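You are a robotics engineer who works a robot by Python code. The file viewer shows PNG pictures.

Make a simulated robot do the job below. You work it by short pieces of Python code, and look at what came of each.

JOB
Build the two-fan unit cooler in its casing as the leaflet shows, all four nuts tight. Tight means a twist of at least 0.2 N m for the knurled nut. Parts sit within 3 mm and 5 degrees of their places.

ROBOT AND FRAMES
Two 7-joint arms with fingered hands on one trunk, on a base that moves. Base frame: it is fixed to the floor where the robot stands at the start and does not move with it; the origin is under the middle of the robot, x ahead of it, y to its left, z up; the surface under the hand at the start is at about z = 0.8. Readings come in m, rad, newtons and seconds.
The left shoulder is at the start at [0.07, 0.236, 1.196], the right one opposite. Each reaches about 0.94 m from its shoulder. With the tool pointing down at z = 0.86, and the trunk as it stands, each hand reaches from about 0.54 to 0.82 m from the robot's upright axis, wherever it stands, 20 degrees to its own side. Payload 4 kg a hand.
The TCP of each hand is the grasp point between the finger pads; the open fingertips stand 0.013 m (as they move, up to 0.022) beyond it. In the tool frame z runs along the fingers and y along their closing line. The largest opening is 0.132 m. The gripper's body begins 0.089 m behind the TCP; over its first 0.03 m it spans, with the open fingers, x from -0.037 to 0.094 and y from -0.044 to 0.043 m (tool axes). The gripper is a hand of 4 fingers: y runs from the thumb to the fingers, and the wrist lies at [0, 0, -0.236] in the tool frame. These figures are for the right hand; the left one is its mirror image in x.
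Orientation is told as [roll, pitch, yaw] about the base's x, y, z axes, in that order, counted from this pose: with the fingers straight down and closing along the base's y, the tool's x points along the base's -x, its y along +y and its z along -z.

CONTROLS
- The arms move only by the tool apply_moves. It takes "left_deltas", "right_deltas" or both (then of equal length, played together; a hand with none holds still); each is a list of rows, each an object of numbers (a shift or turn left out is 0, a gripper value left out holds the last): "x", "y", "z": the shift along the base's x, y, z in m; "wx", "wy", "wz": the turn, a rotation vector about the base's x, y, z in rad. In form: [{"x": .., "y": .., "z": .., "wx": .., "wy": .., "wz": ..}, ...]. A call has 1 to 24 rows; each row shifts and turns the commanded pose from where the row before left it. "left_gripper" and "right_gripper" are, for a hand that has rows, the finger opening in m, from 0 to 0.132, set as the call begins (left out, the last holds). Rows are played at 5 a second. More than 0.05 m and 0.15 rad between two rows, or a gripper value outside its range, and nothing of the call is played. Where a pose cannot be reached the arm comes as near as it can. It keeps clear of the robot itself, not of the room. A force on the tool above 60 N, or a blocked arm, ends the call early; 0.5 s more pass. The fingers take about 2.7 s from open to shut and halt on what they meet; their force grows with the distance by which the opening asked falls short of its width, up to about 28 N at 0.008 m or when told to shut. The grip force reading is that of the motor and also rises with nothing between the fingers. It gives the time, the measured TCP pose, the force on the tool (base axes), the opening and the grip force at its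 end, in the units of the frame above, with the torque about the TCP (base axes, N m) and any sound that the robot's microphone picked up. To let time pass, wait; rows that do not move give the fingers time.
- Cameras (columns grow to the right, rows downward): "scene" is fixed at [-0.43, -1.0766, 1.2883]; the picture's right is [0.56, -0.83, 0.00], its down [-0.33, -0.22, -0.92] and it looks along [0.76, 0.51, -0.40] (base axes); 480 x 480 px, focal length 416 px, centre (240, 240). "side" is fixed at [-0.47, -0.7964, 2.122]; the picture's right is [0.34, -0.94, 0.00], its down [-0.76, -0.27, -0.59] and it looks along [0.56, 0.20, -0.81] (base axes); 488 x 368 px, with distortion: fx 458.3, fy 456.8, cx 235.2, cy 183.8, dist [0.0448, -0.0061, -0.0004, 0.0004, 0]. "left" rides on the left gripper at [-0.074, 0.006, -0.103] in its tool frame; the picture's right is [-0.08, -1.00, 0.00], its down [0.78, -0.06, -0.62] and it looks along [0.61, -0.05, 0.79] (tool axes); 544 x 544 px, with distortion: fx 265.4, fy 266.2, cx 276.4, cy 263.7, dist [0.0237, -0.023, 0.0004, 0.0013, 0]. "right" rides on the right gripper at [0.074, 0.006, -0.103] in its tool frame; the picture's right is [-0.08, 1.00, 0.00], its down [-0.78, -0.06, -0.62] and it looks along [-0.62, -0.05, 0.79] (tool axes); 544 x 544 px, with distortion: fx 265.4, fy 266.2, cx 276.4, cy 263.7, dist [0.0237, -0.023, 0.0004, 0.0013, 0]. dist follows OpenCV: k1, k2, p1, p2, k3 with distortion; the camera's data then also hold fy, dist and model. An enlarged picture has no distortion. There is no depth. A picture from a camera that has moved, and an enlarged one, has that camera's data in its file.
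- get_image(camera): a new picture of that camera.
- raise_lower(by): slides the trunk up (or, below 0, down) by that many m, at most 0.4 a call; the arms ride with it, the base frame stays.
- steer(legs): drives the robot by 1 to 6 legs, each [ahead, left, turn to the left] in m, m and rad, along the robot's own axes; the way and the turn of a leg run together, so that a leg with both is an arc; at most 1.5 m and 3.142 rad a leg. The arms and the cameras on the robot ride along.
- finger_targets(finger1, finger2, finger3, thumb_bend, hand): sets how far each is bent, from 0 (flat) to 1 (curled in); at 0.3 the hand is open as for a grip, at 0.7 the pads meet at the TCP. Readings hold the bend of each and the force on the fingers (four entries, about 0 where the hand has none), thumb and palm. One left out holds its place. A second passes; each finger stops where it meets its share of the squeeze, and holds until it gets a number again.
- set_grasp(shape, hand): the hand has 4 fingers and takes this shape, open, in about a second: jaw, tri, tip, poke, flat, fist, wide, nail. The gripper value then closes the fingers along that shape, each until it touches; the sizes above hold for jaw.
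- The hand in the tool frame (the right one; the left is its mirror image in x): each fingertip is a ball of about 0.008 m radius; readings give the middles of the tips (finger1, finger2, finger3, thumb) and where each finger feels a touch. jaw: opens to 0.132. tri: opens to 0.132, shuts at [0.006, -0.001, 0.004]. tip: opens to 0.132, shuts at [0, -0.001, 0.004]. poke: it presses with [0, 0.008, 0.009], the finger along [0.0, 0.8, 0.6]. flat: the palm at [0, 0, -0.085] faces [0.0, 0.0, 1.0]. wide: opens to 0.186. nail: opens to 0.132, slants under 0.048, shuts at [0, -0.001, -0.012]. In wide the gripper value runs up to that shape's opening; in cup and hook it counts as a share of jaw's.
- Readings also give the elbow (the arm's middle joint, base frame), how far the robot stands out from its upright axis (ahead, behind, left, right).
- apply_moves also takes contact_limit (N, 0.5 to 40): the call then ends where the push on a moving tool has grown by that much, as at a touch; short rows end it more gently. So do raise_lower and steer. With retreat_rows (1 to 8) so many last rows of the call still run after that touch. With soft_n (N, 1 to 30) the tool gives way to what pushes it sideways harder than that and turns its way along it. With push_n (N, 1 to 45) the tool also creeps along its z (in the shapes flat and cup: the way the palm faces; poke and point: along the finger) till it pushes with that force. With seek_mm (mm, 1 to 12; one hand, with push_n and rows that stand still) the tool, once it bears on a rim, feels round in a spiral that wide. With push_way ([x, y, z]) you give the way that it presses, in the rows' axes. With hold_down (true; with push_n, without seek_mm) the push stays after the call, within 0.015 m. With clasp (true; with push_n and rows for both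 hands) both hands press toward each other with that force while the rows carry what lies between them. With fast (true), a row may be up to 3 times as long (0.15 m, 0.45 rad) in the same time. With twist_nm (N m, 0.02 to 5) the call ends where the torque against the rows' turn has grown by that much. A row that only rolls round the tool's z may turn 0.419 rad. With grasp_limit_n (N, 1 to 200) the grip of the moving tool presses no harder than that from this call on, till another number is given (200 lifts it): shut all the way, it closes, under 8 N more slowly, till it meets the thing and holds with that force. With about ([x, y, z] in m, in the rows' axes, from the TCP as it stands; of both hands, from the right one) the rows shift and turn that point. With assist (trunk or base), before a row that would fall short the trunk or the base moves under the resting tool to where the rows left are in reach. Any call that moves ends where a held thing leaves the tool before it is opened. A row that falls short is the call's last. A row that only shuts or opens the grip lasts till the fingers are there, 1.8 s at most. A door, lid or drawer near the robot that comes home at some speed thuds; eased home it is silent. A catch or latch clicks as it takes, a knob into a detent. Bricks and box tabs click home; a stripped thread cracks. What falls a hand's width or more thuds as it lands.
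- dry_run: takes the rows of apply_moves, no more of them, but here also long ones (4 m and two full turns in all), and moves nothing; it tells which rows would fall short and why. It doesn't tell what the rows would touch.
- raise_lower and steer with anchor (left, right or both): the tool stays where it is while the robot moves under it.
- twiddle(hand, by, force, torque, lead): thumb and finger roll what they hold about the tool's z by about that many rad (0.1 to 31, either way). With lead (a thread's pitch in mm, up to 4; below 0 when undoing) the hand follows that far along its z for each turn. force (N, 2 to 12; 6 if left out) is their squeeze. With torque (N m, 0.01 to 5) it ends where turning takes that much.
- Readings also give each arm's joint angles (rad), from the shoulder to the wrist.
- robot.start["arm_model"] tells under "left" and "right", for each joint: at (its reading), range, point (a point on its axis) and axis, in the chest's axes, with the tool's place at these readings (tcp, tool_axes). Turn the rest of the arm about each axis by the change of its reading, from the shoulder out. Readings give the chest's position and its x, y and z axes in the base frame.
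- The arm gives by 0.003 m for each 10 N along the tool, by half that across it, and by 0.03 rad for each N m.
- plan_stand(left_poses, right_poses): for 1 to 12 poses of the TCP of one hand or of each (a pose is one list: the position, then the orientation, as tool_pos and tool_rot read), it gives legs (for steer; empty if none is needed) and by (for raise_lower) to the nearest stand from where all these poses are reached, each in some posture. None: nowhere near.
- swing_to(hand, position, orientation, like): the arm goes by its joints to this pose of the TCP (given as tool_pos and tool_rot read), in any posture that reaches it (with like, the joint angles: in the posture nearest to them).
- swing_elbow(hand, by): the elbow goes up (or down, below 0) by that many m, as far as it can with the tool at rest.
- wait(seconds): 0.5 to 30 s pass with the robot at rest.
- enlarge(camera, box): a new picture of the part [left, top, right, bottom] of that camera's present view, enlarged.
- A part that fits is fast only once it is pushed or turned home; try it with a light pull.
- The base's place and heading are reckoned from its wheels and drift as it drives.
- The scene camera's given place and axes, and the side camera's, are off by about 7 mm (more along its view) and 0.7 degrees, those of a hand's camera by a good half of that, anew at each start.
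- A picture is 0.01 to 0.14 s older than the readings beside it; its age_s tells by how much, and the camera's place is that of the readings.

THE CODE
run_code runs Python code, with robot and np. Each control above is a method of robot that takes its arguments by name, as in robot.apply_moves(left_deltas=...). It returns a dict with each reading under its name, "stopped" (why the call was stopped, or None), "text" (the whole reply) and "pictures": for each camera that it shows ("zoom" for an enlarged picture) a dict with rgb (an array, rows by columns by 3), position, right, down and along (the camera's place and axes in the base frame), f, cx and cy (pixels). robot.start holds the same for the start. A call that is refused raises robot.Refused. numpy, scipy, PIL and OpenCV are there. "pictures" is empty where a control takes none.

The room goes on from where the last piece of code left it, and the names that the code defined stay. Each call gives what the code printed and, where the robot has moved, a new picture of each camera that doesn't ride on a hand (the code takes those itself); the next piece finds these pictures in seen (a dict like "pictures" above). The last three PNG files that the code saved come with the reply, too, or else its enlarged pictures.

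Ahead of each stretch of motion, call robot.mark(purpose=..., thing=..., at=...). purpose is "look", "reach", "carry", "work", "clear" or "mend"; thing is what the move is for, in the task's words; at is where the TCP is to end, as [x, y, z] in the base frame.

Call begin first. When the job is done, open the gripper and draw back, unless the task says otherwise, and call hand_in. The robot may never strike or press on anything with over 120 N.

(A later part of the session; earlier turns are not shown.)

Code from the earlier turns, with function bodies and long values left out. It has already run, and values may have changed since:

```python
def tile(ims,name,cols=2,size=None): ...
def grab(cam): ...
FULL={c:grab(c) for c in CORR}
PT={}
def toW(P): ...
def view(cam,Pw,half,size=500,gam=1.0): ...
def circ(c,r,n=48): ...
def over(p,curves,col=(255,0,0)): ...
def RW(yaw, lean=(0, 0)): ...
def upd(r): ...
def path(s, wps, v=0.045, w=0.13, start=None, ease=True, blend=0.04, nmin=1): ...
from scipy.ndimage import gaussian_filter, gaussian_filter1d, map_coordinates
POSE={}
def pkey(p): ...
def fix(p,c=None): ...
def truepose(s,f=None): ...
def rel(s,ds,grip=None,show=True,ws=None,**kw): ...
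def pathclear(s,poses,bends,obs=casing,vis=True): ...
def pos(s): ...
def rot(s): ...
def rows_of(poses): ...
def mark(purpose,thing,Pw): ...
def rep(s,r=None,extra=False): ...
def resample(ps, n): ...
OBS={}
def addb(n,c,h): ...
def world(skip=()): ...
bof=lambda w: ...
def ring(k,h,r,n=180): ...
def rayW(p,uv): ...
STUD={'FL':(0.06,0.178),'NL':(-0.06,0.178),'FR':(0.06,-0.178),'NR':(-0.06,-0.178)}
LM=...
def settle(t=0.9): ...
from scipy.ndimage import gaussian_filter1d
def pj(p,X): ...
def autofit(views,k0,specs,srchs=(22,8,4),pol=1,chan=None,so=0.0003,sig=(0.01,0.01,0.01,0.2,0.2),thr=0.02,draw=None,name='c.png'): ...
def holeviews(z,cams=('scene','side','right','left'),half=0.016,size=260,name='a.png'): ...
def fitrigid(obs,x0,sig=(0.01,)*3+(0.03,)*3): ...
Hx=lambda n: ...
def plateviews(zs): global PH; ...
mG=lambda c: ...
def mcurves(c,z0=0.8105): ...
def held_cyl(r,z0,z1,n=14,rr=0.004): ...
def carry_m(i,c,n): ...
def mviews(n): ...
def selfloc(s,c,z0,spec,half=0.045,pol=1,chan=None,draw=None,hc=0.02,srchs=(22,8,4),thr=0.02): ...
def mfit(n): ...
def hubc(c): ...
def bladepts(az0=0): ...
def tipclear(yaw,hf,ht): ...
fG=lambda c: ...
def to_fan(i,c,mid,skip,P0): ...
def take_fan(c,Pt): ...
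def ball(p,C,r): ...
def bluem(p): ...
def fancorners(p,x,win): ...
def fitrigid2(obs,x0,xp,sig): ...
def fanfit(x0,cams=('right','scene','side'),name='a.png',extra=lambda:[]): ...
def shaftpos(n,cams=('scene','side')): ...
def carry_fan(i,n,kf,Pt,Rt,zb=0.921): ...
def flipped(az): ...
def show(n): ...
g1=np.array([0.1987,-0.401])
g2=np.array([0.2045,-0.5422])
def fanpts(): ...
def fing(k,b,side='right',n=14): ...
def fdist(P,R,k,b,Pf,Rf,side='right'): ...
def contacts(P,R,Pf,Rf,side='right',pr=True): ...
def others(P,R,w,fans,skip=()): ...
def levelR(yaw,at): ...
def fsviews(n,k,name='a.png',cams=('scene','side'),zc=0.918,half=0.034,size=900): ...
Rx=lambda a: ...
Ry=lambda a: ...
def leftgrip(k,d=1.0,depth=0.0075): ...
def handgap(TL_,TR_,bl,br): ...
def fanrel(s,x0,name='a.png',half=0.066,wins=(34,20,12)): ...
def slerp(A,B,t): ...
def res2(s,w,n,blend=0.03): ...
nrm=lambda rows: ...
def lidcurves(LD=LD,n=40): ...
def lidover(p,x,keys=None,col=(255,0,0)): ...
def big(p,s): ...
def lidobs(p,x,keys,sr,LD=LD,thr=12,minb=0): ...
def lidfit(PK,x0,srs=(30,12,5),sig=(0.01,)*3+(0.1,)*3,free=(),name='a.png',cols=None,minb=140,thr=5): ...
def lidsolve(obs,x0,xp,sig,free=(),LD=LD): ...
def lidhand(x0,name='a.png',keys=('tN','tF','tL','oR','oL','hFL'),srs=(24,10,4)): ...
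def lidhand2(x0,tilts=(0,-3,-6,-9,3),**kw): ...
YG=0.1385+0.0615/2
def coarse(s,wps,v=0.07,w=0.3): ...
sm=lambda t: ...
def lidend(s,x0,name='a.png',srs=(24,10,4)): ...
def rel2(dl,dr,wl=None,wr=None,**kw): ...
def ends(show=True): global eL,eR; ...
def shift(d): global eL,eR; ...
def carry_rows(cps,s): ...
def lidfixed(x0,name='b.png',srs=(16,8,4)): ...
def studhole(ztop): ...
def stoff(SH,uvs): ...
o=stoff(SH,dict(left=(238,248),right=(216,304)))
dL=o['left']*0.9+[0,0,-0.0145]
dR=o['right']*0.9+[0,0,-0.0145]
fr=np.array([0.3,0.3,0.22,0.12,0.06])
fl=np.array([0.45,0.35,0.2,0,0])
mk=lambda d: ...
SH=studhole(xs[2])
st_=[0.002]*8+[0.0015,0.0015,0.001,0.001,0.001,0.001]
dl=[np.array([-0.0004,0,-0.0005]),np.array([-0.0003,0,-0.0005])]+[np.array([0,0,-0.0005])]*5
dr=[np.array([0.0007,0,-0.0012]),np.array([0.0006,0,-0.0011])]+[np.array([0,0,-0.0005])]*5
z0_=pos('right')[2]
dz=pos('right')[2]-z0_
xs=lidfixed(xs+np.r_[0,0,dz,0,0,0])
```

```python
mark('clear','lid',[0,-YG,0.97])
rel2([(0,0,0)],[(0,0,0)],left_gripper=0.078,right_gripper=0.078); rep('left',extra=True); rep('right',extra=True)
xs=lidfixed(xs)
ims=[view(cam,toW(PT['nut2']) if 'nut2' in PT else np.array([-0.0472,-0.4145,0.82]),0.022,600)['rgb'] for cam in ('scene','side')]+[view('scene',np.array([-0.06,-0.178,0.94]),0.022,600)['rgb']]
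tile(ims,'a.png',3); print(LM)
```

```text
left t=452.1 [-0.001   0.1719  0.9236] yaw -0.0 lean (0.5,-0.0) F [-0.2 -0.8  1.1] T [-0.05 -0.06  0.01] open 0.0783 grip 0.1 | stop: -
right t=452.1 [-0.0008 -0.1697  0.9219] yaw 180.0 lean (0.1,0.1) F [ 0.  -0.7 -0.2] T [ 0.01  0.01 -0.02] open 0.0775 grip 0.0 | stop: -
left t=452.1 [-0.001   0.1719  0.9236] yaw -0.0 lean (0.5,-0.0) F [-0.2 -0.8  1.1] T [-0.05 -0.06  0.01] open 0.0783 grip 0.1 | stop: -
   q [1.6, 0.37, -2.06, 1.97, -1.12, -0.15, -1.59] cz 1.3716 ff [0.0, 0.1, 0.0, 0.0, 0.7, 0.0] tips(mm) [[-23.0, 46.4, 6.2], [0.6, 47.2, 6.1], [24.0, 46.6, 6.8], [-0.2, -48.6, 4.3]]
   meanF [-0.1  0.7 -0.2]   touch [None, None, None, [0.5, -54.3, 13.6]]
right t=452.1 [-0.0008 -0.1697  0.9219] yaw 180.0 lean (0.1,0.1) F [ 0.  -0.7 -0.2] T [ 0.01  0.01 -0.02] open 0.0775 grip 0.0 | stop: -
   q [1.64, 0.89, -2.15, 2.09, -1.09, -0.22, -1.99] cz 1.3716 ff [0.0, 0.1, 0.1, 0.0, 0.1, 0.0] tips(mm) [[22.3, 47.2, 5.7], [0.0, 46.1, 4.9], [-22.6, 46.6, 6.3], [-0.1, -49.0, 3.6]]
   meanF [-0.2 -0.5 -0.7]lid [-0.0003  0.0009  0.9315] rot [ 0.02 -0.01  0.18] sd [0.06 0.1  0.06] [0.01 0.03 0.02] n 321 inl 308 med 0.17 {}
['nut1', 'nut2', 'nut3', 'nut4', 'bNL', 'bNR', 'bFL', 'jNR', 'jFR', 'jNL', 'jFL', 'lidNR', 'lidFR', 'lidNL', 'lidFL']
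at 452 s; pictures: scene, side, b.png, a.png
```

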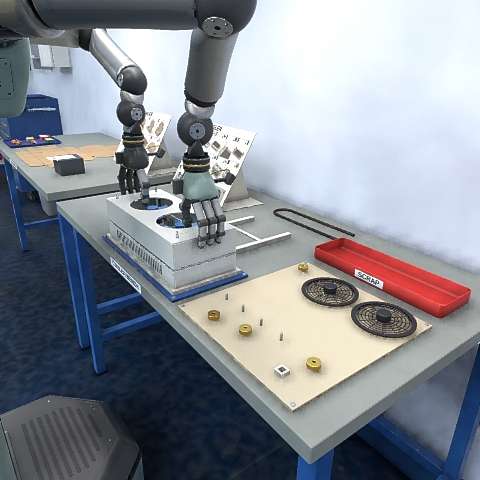

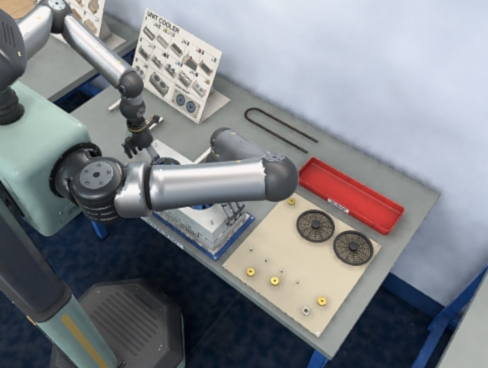

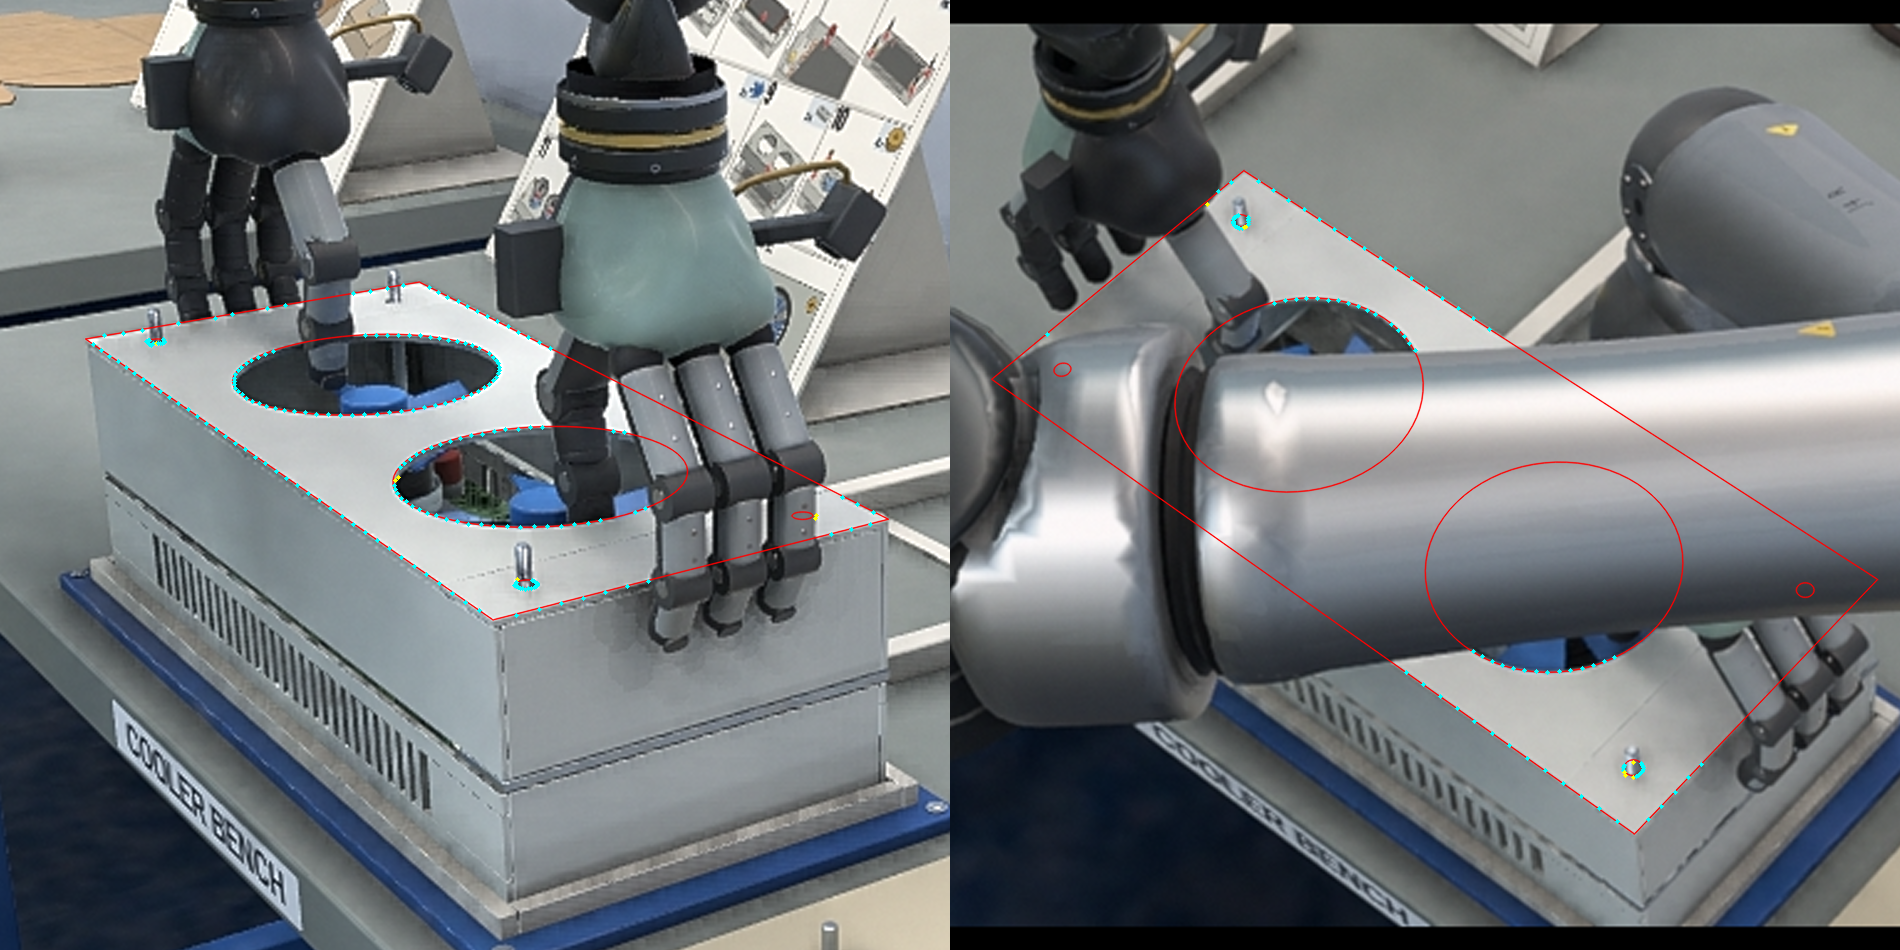

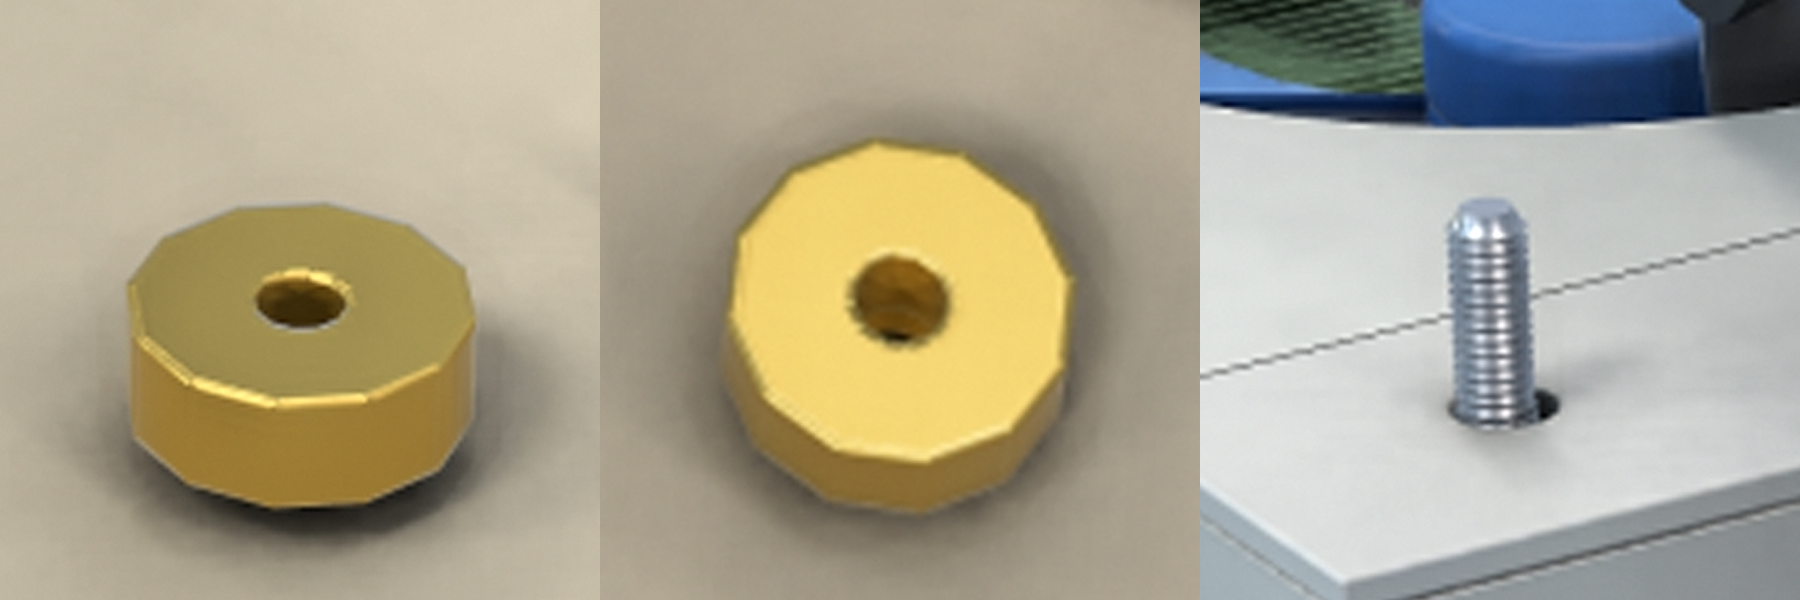

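```python
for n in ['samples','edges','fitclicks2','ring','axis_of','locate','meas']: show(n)
ZLID=0.9315
for k in ('lid','fanL','fanR','hubL','hubR','mL','mR','mLs','mRs'): OBS.pop(k,None)
addb('lid',[0,0,(ZLID+0.868)/2],[0.085,0.2,(ZLID-0.868)/2])
for k in ('lidNR','lidFR','lidNL','lidFL'):
    if k in LM: LM.remove(k)
NUT={k:toW(PT[k]) for k in ('nut1','nut2','nut3','nut4')}; print(NUT, STUD)
for k,c in list(NUT.items())+[('g1',np.r_[g1,0.83]),('g2',np.r_[g2,0.83])]:
    t=robot.dry_run(right_deltas=rows_of(coarse('right',[(pos('right')+[0,0,0.06],None),(np.r_[c[:2],0.93],RW(55)),(np.r_[c[:2],0.823],None)])))['text'].split('\n')[0]; print(k,t[:250])
for c in ([0.06,0.178],[-0.06,0.178],[0.06,-0.178],[-0.06,-0.178]):
    t=robot.dry_run(right_deltas=rows_of(coarse('right',[(pos('right')+[0,0,0.06],None),(np.r_[c,0.99],RW(55)),(np.r_[c,0.945],None),(np.r_[c,0.945],RW(-30))])))['text'].split('\n')[0]; print(c,t[:250])
```

```text
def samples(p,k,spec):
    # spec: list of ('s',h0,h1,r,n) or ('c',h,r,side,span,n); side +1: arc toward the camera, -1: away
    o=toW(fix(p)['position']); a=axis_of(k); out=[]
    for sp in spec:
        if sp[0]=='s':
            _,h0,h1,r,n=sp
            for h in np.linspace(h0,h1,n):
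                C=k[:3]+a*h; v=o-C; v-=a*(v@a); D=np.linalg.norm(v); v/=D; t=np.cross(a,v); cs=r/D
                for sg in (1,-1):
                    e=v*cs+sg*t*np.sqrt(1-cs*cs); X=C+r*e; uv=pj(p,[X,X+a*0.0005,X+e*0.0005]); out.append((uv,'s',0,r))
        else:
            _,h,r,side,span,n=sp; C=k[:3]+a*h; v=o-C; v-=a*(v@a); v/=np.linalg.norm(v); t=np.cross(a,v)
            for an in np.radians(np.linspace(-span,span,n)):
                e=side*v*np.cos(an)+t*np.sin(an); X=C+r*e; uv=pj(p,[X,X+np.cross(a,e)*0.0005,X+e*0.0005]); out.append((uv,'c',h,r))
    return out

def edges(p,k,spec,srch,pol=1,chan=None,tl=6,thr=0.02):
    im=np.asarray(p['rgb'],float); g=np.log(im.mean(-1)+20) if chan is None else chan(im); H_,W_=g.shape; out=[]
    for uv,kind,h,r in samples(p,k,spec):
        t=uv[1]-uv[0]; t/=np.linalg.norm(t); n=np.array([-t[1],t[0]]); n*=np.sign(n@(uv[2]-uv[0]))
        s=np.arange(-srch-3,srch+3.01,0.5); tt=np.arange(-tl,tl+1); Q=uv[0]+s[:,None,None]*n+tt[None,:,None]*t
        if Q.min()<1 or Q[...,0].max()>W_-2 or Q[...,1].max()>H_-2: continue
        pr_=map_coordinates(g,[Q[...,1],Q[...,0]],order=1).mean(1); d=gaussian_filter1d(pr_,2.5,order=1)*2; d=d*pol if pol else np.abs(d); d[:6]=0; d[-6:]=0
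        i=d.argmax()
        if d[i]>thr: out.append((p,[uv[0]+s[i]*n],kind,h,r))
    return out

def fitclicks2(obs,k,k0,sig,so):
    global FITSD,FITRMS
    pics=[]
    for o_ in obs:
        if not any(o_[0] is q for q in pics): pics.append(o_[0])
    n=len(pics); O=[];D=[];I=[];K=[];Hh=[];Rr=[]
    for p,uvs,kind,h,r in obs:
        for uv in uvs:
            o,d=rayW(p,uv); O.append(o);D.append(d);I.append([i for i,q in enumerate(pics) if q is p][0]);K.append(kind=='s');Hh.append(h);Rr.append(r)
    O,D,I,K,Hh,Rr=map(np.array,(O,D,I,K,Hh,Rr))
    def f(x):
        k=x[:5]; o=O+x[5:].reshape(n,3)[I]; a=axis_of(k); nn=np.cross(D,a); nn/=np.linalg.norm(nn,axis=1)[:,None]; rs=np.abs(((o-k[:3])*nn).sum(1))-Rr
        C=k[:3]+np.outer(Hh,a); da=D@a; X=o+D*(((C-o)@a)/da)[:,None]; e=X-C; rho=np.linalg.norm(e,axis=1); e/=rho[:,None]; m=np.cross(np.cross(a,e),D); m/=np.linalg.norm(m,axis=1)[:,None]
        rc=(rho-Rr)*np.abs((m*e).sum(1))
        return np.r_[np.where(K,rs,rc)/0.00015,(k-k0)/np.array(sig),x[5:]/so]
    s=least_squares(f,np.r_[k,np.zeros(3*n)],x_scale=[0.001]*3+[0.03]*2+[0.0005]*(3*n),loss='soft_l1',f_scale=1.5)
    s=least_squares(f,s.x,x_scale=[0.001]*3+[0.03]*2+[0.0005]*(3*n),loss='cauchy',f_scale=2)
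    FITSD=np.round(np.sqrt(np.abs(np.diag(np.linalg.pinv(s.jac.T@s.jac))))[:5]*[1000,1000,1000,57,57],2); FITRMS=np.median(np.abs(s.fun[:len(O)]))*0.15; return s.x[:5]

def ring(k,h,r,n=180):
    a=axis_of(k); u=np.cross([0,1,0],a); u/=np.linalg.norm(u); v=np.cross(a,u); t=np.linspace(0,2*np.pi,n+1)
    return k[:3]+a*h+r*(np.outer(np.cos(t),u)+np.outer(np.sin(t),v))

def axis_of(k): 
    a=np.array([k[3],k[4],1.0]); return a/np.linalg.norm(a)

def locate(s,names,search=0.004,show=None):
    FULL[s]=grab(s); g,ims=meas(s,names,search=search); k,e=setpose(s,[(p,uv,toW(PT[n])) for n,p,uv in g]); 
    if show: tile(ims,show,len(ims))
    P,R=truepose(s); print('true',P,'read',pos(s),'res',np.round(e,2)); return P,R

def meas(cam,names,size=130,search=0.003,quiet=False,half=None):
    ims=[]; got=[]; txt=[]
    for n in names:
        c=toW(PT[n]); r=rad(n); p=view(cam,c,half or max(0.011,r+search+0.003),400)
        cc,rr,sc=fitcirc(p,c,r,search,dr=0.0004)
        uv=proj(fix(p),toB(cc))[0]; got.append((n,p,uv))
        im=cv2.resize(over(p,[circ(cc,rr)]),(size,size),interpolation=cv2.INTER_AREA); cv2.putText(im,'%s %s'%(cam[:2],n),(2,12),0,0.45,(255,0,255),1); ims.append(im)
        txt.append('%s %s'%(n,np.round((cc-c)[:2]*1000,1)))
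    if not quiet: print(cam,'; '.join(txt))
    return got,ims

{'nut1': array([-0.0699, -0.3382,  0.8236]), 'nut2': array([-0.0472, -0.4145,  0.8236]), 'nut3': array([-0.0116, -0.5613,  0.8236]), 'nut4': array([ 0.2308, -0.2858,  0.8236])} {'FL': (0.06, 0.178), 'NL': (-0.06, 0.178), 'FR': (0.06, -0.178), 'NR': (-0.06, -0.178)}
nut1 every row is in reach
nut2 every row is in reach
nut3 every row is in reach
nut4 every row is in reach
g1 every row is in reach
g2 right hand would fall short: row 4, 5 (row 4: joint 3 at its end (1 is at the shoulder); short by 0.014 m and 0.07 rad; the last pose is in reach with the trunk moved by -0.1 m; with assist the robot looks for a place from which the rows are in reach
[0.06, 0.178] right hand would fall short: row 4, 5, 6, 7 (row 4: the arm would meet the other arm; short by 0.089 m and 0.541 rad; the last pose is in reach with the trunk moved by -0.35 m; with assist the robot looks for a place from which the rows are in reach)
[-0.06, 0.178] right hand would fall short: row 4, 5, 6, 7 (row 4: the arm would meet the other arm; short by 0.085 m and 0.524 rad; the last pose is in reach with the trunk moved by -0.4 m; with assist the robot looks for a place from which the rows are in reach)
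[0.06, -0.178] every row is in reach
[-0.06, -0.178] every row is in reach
at 452 s; pictures: scene, side
```

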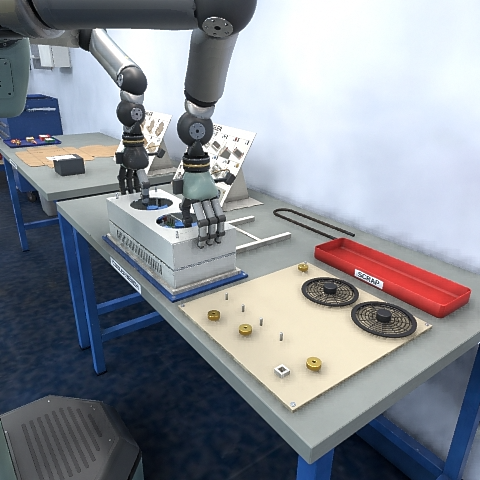

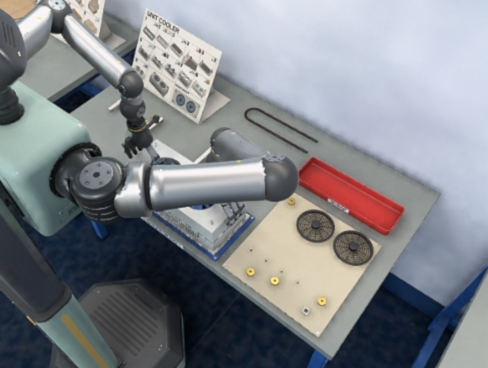

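```python
gold=lambda im:(im[...,0]-im[...,2])/(im.sum(-1)+30)*3
def nutphase(p,k,span=70):
    o=toW(fix(p)['position']); az0=np.degrees(np.arctan2(k[1]-o[1],k[0]-o[0])); A=np.radians(az0+np.arange(-span,span+0.1,1.5)); rr=np.arange(0.0108,0.0136,0.00004)
    g=gaussian_filter(gold(np.asarray(p['rgb'],float)),1.0); X=np.array([[k[0]+r*np.cos(a),k[1]+r*np.sin(a),k[2]] for a in A for r in rr]); U=pj(p,X)
    v=map_coordinates(g,[U[:,1],U[:,0]],order=1).reshape(len(A),-1); d=gaussian_filter1d(v,2,axis=1,order=1); r=rr[d.argmin(1)]
    M=np.c_[np.ones(len(A)),np.cos(A),np.sin(A),np.cos(12*A),np.sin(12*A)]; c=np.linalg.lstsq(M,r,rcond=None)[0]
    return (np.degrees(np.arctan2(-c[4],-c[3]))/12)%30,np.hypot(c[3],c[4])*1000,np.mean(r)
ims=[]; FLAT={}
for n,c in NUT.items():
    for cam in ('scene','side'):
        p=view(cam,c,0.018,480); ph,am,rm=nutphase(p,c); print(n,cam,'flat normal az %.1f amp %.2f r %.4f'%(ph,am,rm))
        if cam=='scene': FLAT[n]=ph
        a=np.radians(ph+15+30*np.arange(13)); ims.append(over(p,[c+0.0124*np.c_[np.cos(a),np.sin(a),0*a],circ(c,0.0033),circ(c-[0,0,0.0098],0.0122)]))
tile(ims,'a.png',4)
```

```text
nut1 scene flat normal az 22.7 amp 0.18 r 0.0123
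nut1 side flat normal az 23.5 amp 0.18 r 0.0128
nut2 scene flat normal az 29.5 amp 0.16 r 0.0121
nut2 side flat normal az 29.7 amp 0.18 r 0.0127
nut3 scene flat normal az 12.2 amp 0.17 r 0.0122
nut3 side flat normal az 12.3 amp 0.18 r 0.0126
nut4 scene flat normal az 22.4 amp 0.18 r 0.0119
nut4 side flat normal az 23.3 amp 0.15 r 0.0126
at 452 s; pictures: a.png
```

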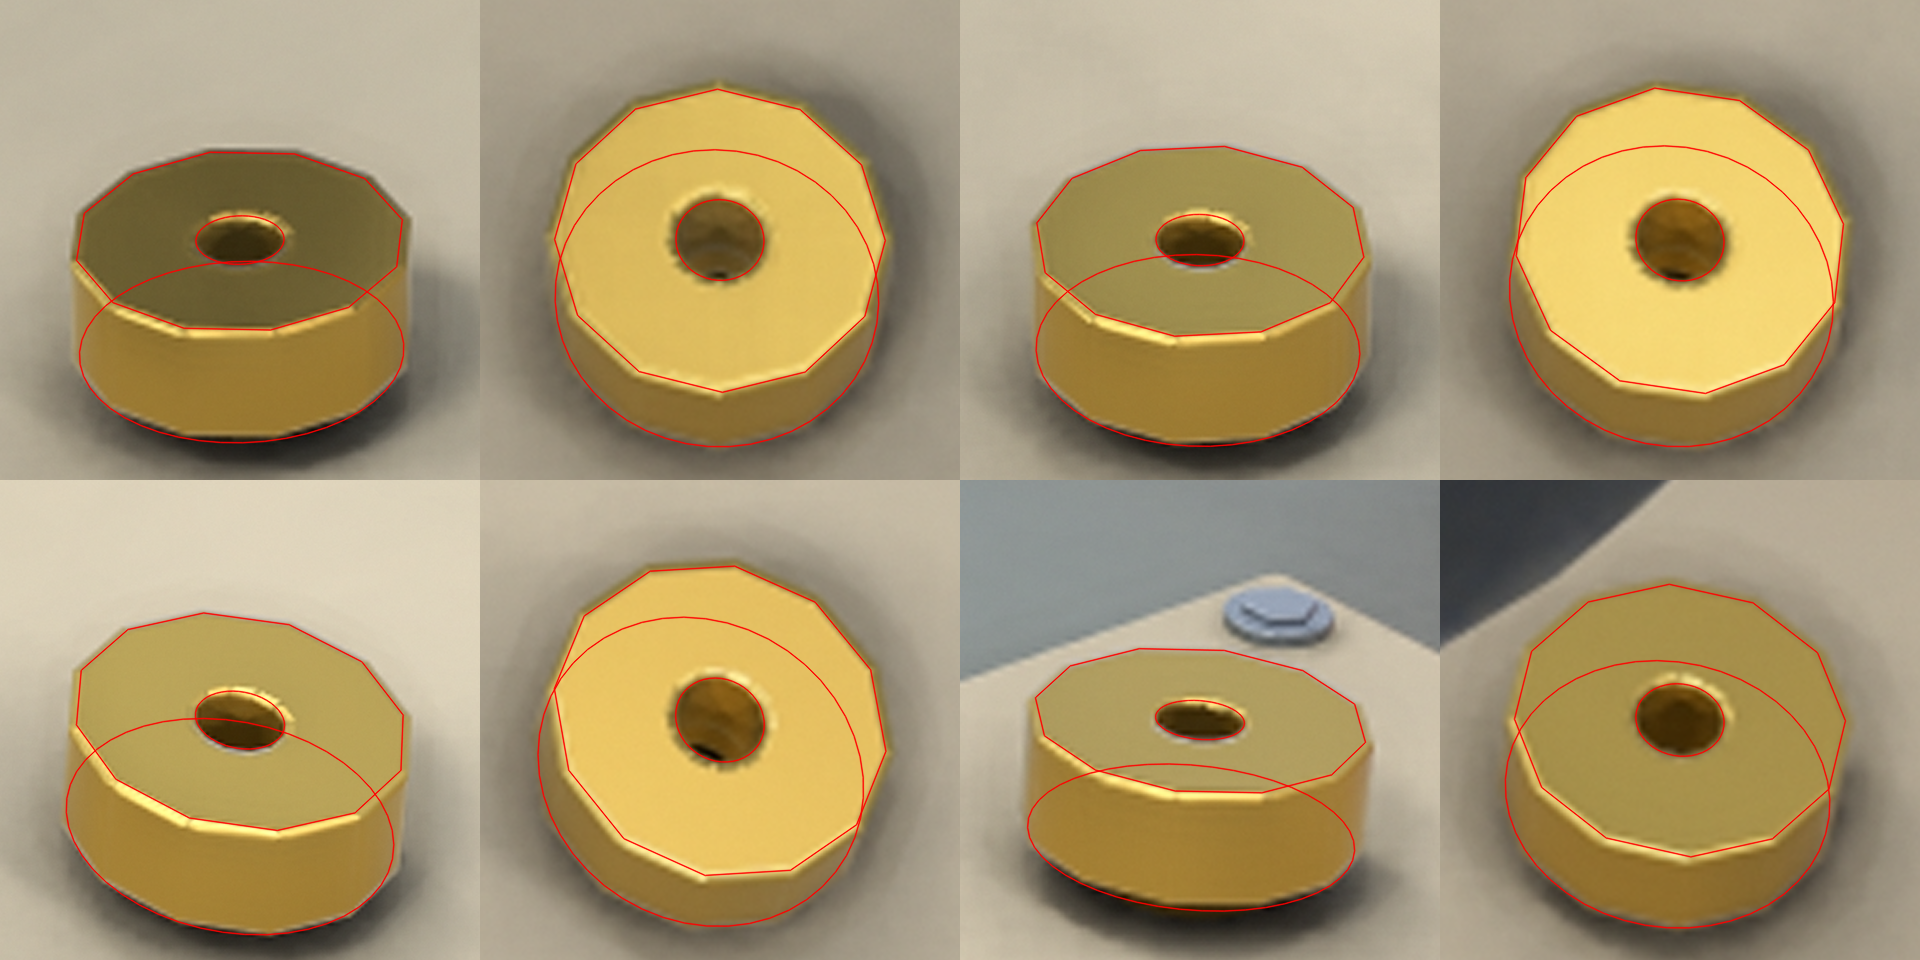

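```python
Pl0,Pr0=pos('left'),pos('right'); YN={'nut1':53.0,'nut2':59.6,'nut3':42.2,'nut4':52.8}
ZNG=0.8243
def nutG(n): R=RW(YN[n]); return np.r_[NUT[n][:2],ZNG]+R@[0,0.001,0],R
Pg,Rg=nutG('nut1')
pl_=[(Pl0,rot('left')),(Pl0+[0,0,0.012],rot('left'))]; pr_=[(Pr0,rot('right')),(Pr0+[0,0,0.012],rot('right'))]
def res3(s,w,n,start,blend=0.02): return resample(path(s,w,v=0.004,w=0.0125,ease=False,blend=blend,start=start),n)
pl_+=res3('left',[(Pl0+[0,0,0.075],None),(np.array([-0.01,0.48,1.02]),None)],21,pl_[-1])[1:]
pr_+=res3('right',[(Pr0+[0,0,0.065],None),(np.array([-0.045,-0.30,0.985]),RW(110)),(Pg+[0,0,0.12],Rg)],21,pr_[-1])[1:]
rl=rows_of(pl_); rr=rows_of(pr_); print(nrm(rr))
print(pathclear('right',pr_[3:],[bof(0.078)]*4,obs=world()),pathclear('left',pl_[4:],[bof(0.078)]*4,obs=world()))
t=robot.dry_run(left_deltas=rl,right_deltas=rr)['text'].split('\n')[0]; print(t); assert 'every row' in t
print(np.round([p for p,_ in pr_[:6]],3),np.round([p for p,_ in pl_[:7]],3))
```

```text
(array([0.012, 0.019, 0.031, 0.013, 0.013, 0.013, 0.013, 0.013, 0.013, 0.013, 0.013, 0.013, 0.013, 0.008, 0.007, 0.007, 0.007, 0.007, 0.007, 0.007, 0.007,
       0.004]), array([0.  , 0.  , 0.01, 0.12, 0.12, 0.12, 0.12, 0.12, 0.12, 0.12, 0.12, 0.12, 0.12, 0.12, 0.12, 0.12, 0.12, 0.12, 0.12, 0.12, 0.12, 0.06]))
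(0.0395, 'lid', 71, array([-0.0029, -0.176 ,  0.9846])) (0.0415, 'lid', 71, array([-0.0011,  0.1743,  0.9865]))
every row is in reach
[[-0.001 -0.17   0.922]
 [-0.001 -0.17   0.934]
 [-0.001 -0.17   0.953]
 [-0.002 -0.172  0.984]
 [-0.006 -0.184  0.987]
 [-0.01  -0.196  0.987]] [[-0.001  0.172  0.924]
 [-0.001  0.172  0.936]
 [-0.001  0.172  0.945]
 [-0.001  0.172  0.964]
 [-0.001  0.172  0.982]
 [-0.001  0.179  0.995]
 [-0.002  0.193  1.   ]]
at 452 s; pictures: scene, side
```

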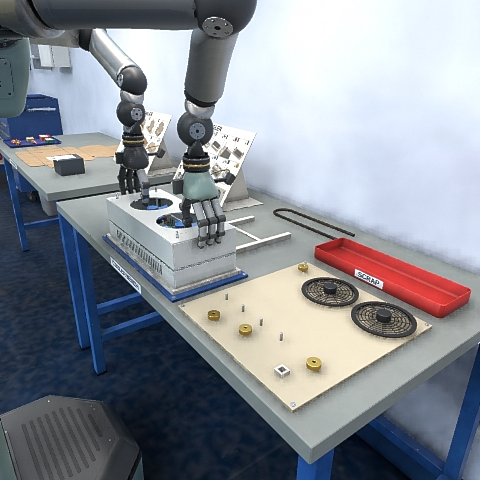

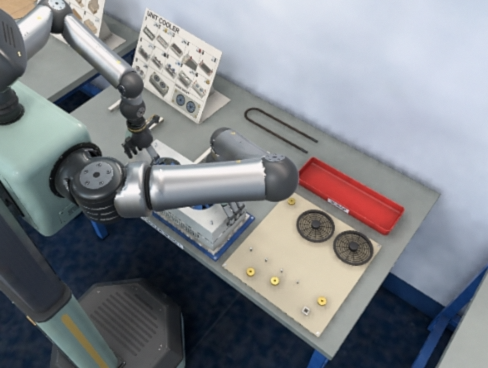

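```python
mark('reach','nut 1',Pg)
upd(robot.apply_moves(left_deltas=rl,right_deltas=rr)); rep('left'); rep('right')
upd(robot.set_grasp(shape='tip',hand='right'))
dzs=np.array([0.012,0.018,0.018,0.016,0.012,0.009,0.006,0.004,0.002,0.001]); d=Pg+[0,0,0.022]-pos('right')
rel('right',[d*f for f in dzs/dzs.sum()],grip=0.036,grasp_limit_n=8); settle(); rep('right',extra=True)
SPEC_N=[('c',0.0129,0.01265,-1,80,15),('s',0.005,0.0115,0.0128,3),('c',0.0037,0.01275,1,60,11)]
ndraw=lambda k:[ring(k,0.0131,0.0124),ring(k,0.0037,0.01275),ring(k,0.0131,0.0034)]
def nutrel(n,name='c.png'):
    s='right'; FULL[s]=grab(s); POSE.pop(pkey(FULL[s]),None); k0=np.r_[NUT[n][:2],0.8105,0,0]; p=view(s,np.r_[NUT[n][:2],0.82],0.026,544)
    k=autofit([p],k0,SPEC_N,srchs=(30,10,4),pol=-1,chan=gold,so=1e-5,sig=(0.004,0.004,0.0006,0.003,0.003),draw=ndraw,thr=0.012,name=name)
    P,R=truepose(s); print('in tool',np.round(R.T@(k[:3]-P)*1000,2)); return k,P,R
k,P,R=nutrel('nut1')
xs=lidfixed(xs)
```

```text
left t=457.0 [-0.0083  0.4805  1.0206] yaw -0.0 lean (0.5,0.1) F [-0.6  0.2 -0.2] T [-0.01 -0.01  0.03] open 0.0783 grip 0.1 | stop: -
right t=457.0 [-0.0721 -0.3362  0.9461] yaw 52.5 lean (-0.0,0.0) F [ 0.1  0.1 -0.4] T [0.01 0.   0.  ] open 0.0775 grip 0.2 | stop: -
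right t=460.4 [-0.069  -0.3383  0.8464] yaw 52.8 lean (0.1,0.1) F [ 0.3 -1.2 -0.8] T [-0.    0.01  0.04] open 0.0376 grip 0.1 | stop: -
right t=460.4 [-0.069  -0.3383  0.8464] yaw 52.8 lean (0.1,0.1) F [ 0.3 -1.2 -0.8] T [-0.    0.01  0.04] open 0.0376 grip 0.1 | stop: -
   q [1.44, 1.36, -2.18, 1.97, -0.89, -0.29, -0.4] cz 1.3667 ff [0.0, 0.0, 0.0, 0.0, 0.0, 0.0] tips(mm) [[24.0, 103.1, -13.3], [0.5, 24.0, 4.8], [-22.8, 97.9, -7.4], [0.3, -29.1, 2.9]]
base [-0.0687 -0.338   0.8085] tilt deg [0. 0.] sd [0.14 0.14 0.33 0.17 0.17] n 32 rms 0.12
in tool [ 0.07 -1.42 37.04]
lid [-0.0003  0.0009  0.9316] rot [-0.01 -0.07  0.15] sd [0.05 0.05 0.04] [0.01 0.03 0.02] n 493 inl 483 med 0.16 {}
at 460 s; pictures: scene, side, c.png, b.png
```

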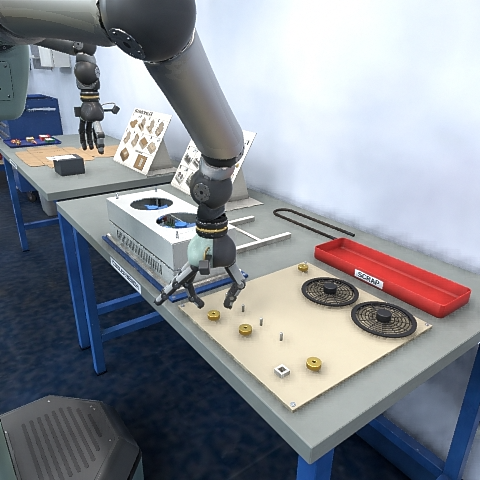

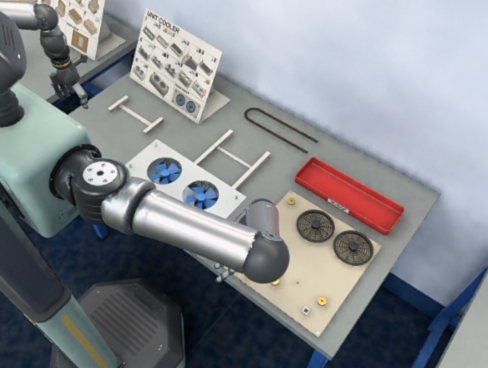

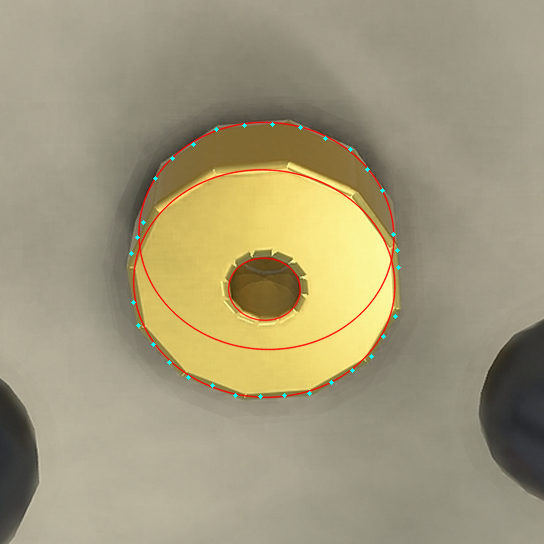

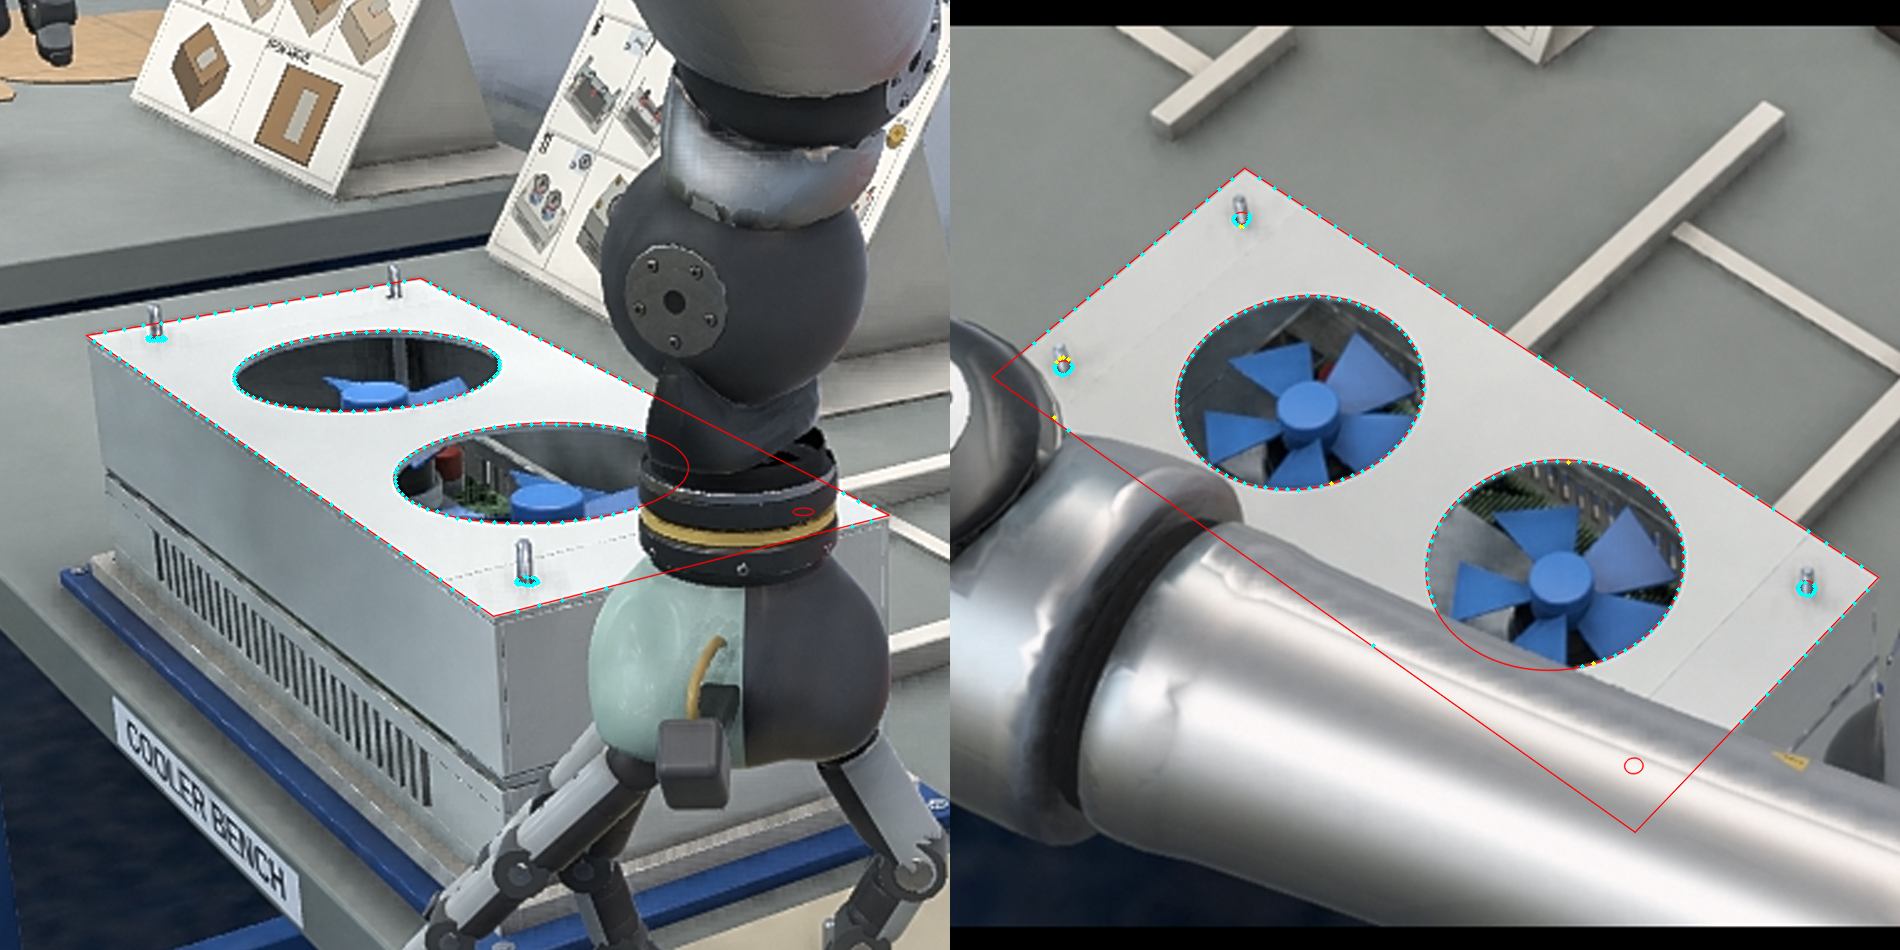

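```python
SPEC_N=[('c',0.0129,0.01245,-1,80,15),('s',0.005,0.0115,0.0126,3),('c',0.0037,0.01255,1,60,11)]
def nutrel(n,name='c.png',spec=None):
    s='right'; FULL[s]=grab(s); POSE.pop(pkey(FULL[s]),None); k0=np.r_[NUT[n][:2],0.8105,0,0]; p=view(s,np.r_[NUT[n][:2],0.82],0.026,544)
    k=autofit([p],k0,spec or SPEC_N,srchs=(30,10,4),pol=-1,chan=gold,so=1e-5,sig=(0.004,0.004,0.0002,0.003,0.003),draw=ndraw,thr=0.012,name=name)
    P,R=truepose(s); print('in tool',np.round(R.T@(k[:3]-P)*1000,2),'P',P,'read',pos(s)); return k,P,R
def down_to_nut(n):
    k,P,R=nutrel(n); d=k[:3]-R@np.array([0,-0.0015,0.0128])-P; print(d)
    fr=np.array([0.25,0.25,0.18,0.12,0.08,0.05,0.035,0.02,0.015]); fl=np.array([0.45,0.35,0.2]+[0]*6)
    rel('right',[d*[0,0,1]*a+d*[1,1,0]*b*0.9 for a,b in zip(fr,fl)],contact_limit=1.5); settle(); rep('right',extra=True)
    return nutrel(n)
k,P,R=down_to_nut('nut1')
tile([view(cam,NUT['nut1'],0.035,700)['rgb'] for cam in ('scene','side')],'b.png',2)
```

```text
base [-0.0695 -0.3387  0.8104] tilt deg [0. 0.] sd [0.09 0.09 0.18 0.17 0.17] n 32 rms 0.14
in tool [ 1.12 -1.27 35.16] P [-0.0698 -0.337   0.8456] read [-0.069  -0.3383  0.8464]
[-0.0009 -0.0008 -0.0224]
right t=462.4 [-0.0709 -0.3382  0.8249] yaw 52.8 lean (-0.0,0.2) F [ 0.3 -0.1  0. ] T [ 0.02 -0.    0.01] open 0.0361 grip 0.0 | stop: -
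right t=462.4 [-0.0709 -0.3382  0.8249] yaw 52.8 lean (-0.0,0.2) F [ 0.3 -0.1  0. ] T [ 0.02 -0.    0.01] open 0.0361 grip 0.0 | stop: -
   q [1.39, 1.33, -2.19, 1.92, -0.82, -0.29, -0.42] cz 1.3667 ff [0.0, 0.0, 0.0, 0.1, 0.1, 0.0] tips(mm) [[23.9, 101.3, -10.4], [0.4, 24.8, 4.6], [-22.7, 100.7, -10.6], [0.5, -27.9, 3.6]]
base [-0.0695 -0.3381  0.8102] tilt deg [0.  0.1] sd [0.13 0.14 0.24 0.17 0.18] n 32 rms 0.14
in tool [-0.73 -0.99 13.69] P [-0.0707 -0.3381  0.8239] read [-0.0709 -0.3382  0.8249]
at 462 s; pictures: scene, side, c.png, b.png
```

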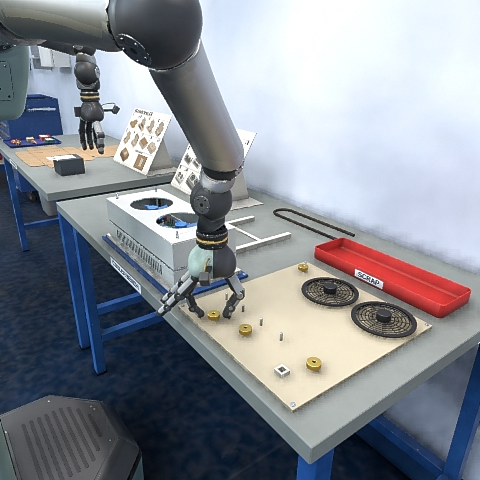

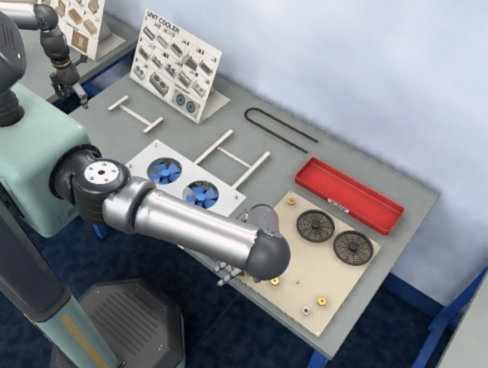

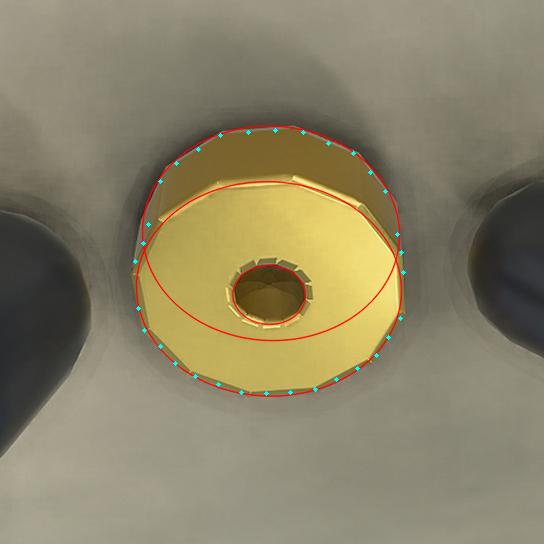

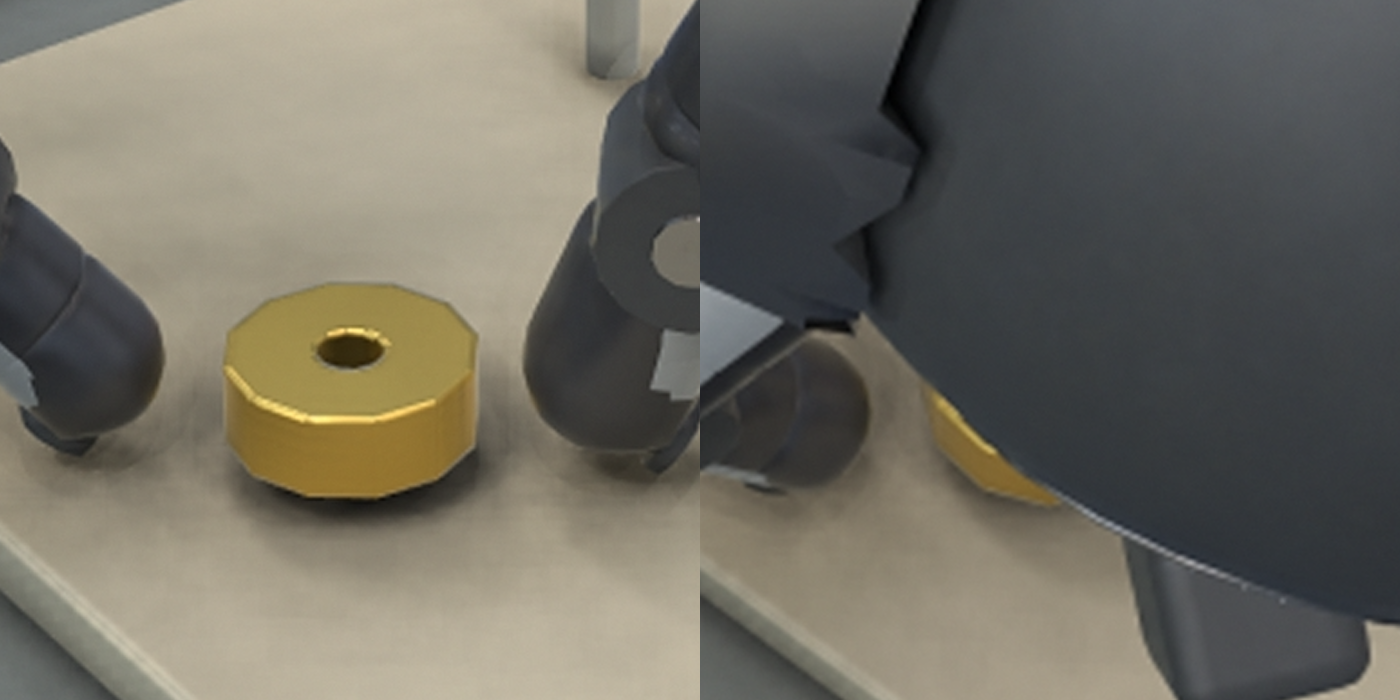

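```python
def pinch_nut(k,P,R,dzs=(0.0005,0.0005,0.0004,0.0004,0.0004)):
    e=R.T@(k[:3]-P); d=R@np.array([e[0]*0.8,0,0]); d[2]=0
    rel('right',[np.array([0,0,-z_])+(d if i==0 else 0) for i,z_ in enumerate(dzs)]+[(0,0,0)],contact_limit=1.2); rep('right',extra=True)
    rel('right',[(0,0,0)],grip=0.0,grasp_limit_n=8); upd(robot.wait(seconds=0.6)); rep('right',extra=True)
pinch_nut(k,P,R)
k,P,R=nutrel('nut1',spec=[('c',0.0129,0.01245,-1,50,11),('c',0.0037,0.01255,1,50,11)])
tile([view(cam,NUT['nut1'],0.035,700)['rgb'] for cam in ('scene',)],'b.png',1)
```

```text
right t=464.0 [-0.0696 -0.3389  0.822 ] yaw 52.8 lean (-0.0,0.2) F [0.3 0.2 0.4] T [-0.   -0.02 -0.02] open 0.0358 grip 0.2 | stop: stopped in row 6 (right hand): the force on the tool changed by as much as was asked; the commanded pose now l
right t=464.0 [-0.0696 -0.3389  0.822 ] yaw 52.8 lean (-0.0,0.2) F [0.3 0.2 0.4] T [-0.   -0.02 -0.02] open 0.0358 grip 0.2 | stop: stopped in row 6 (right hand): the force on the tool changed by as much as was asked; the commanded pose now l
   q [1.38, 1.32, -2.19, 1.92, -0.81, -0.29, -0.42] cz 1.3667 ff [0.0, 0.0, 0.0, 0.0, 0.1, 0.1] tips(mm) [[23.9, 101.3, -10.4], [0.4, 24.8, 4.6], [-22.8, 100.8, -10.1], [0.5, -27.9, 3.6]]
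right t=466.2 [-0.0703 -0.3385  0.8219] yaw 52.8 lean (-0.0,0.2) F [0.1 0.7 1.9] T [-0.03 -0.03  0.02] open 0.0222 grip 2.9 | stop: -
right t=466.8 [-0.0703 -0.3386  0.8219] yaw 52.8 lean (-0.0,0.2) F [0.2 1.5 1.5] T [ 0.   -0.06  0.03] open 0.0219 grip 3.4 | stop: -
   q [1.38, 1.32, -2.19, 1.92, -0.81, -0.29, -0.42] cz 1.3668 ff [0.0, 3.3, 0.0, 0.0, 5.2, 0.0] tips(mm) [[22.9, 92.0, -3.4], [-0.1, 17.7, 4.7], [-22.9, 91.0, -2.9], [0.1, -20.4, 3.7]]
   meanF [-0.1  0.4  1.8]   touch [None, [1.8, 12.5, 5.0], None, [1.0, -17.6, 6.6]]
base [-0.0702 -0.3384  0.8104] tilt deg [0. 0.] sd [0.12 0.11 0.18 0.17 0.17] n 22 rms 0.09
in tool [ 1.01 -0.1  12.42] P [-0.0697 -0.3375  0.8228] read [-0.0703 -0.3386  0.8219]
at 467 s; pictures: scene, side, c.png, b.png
```

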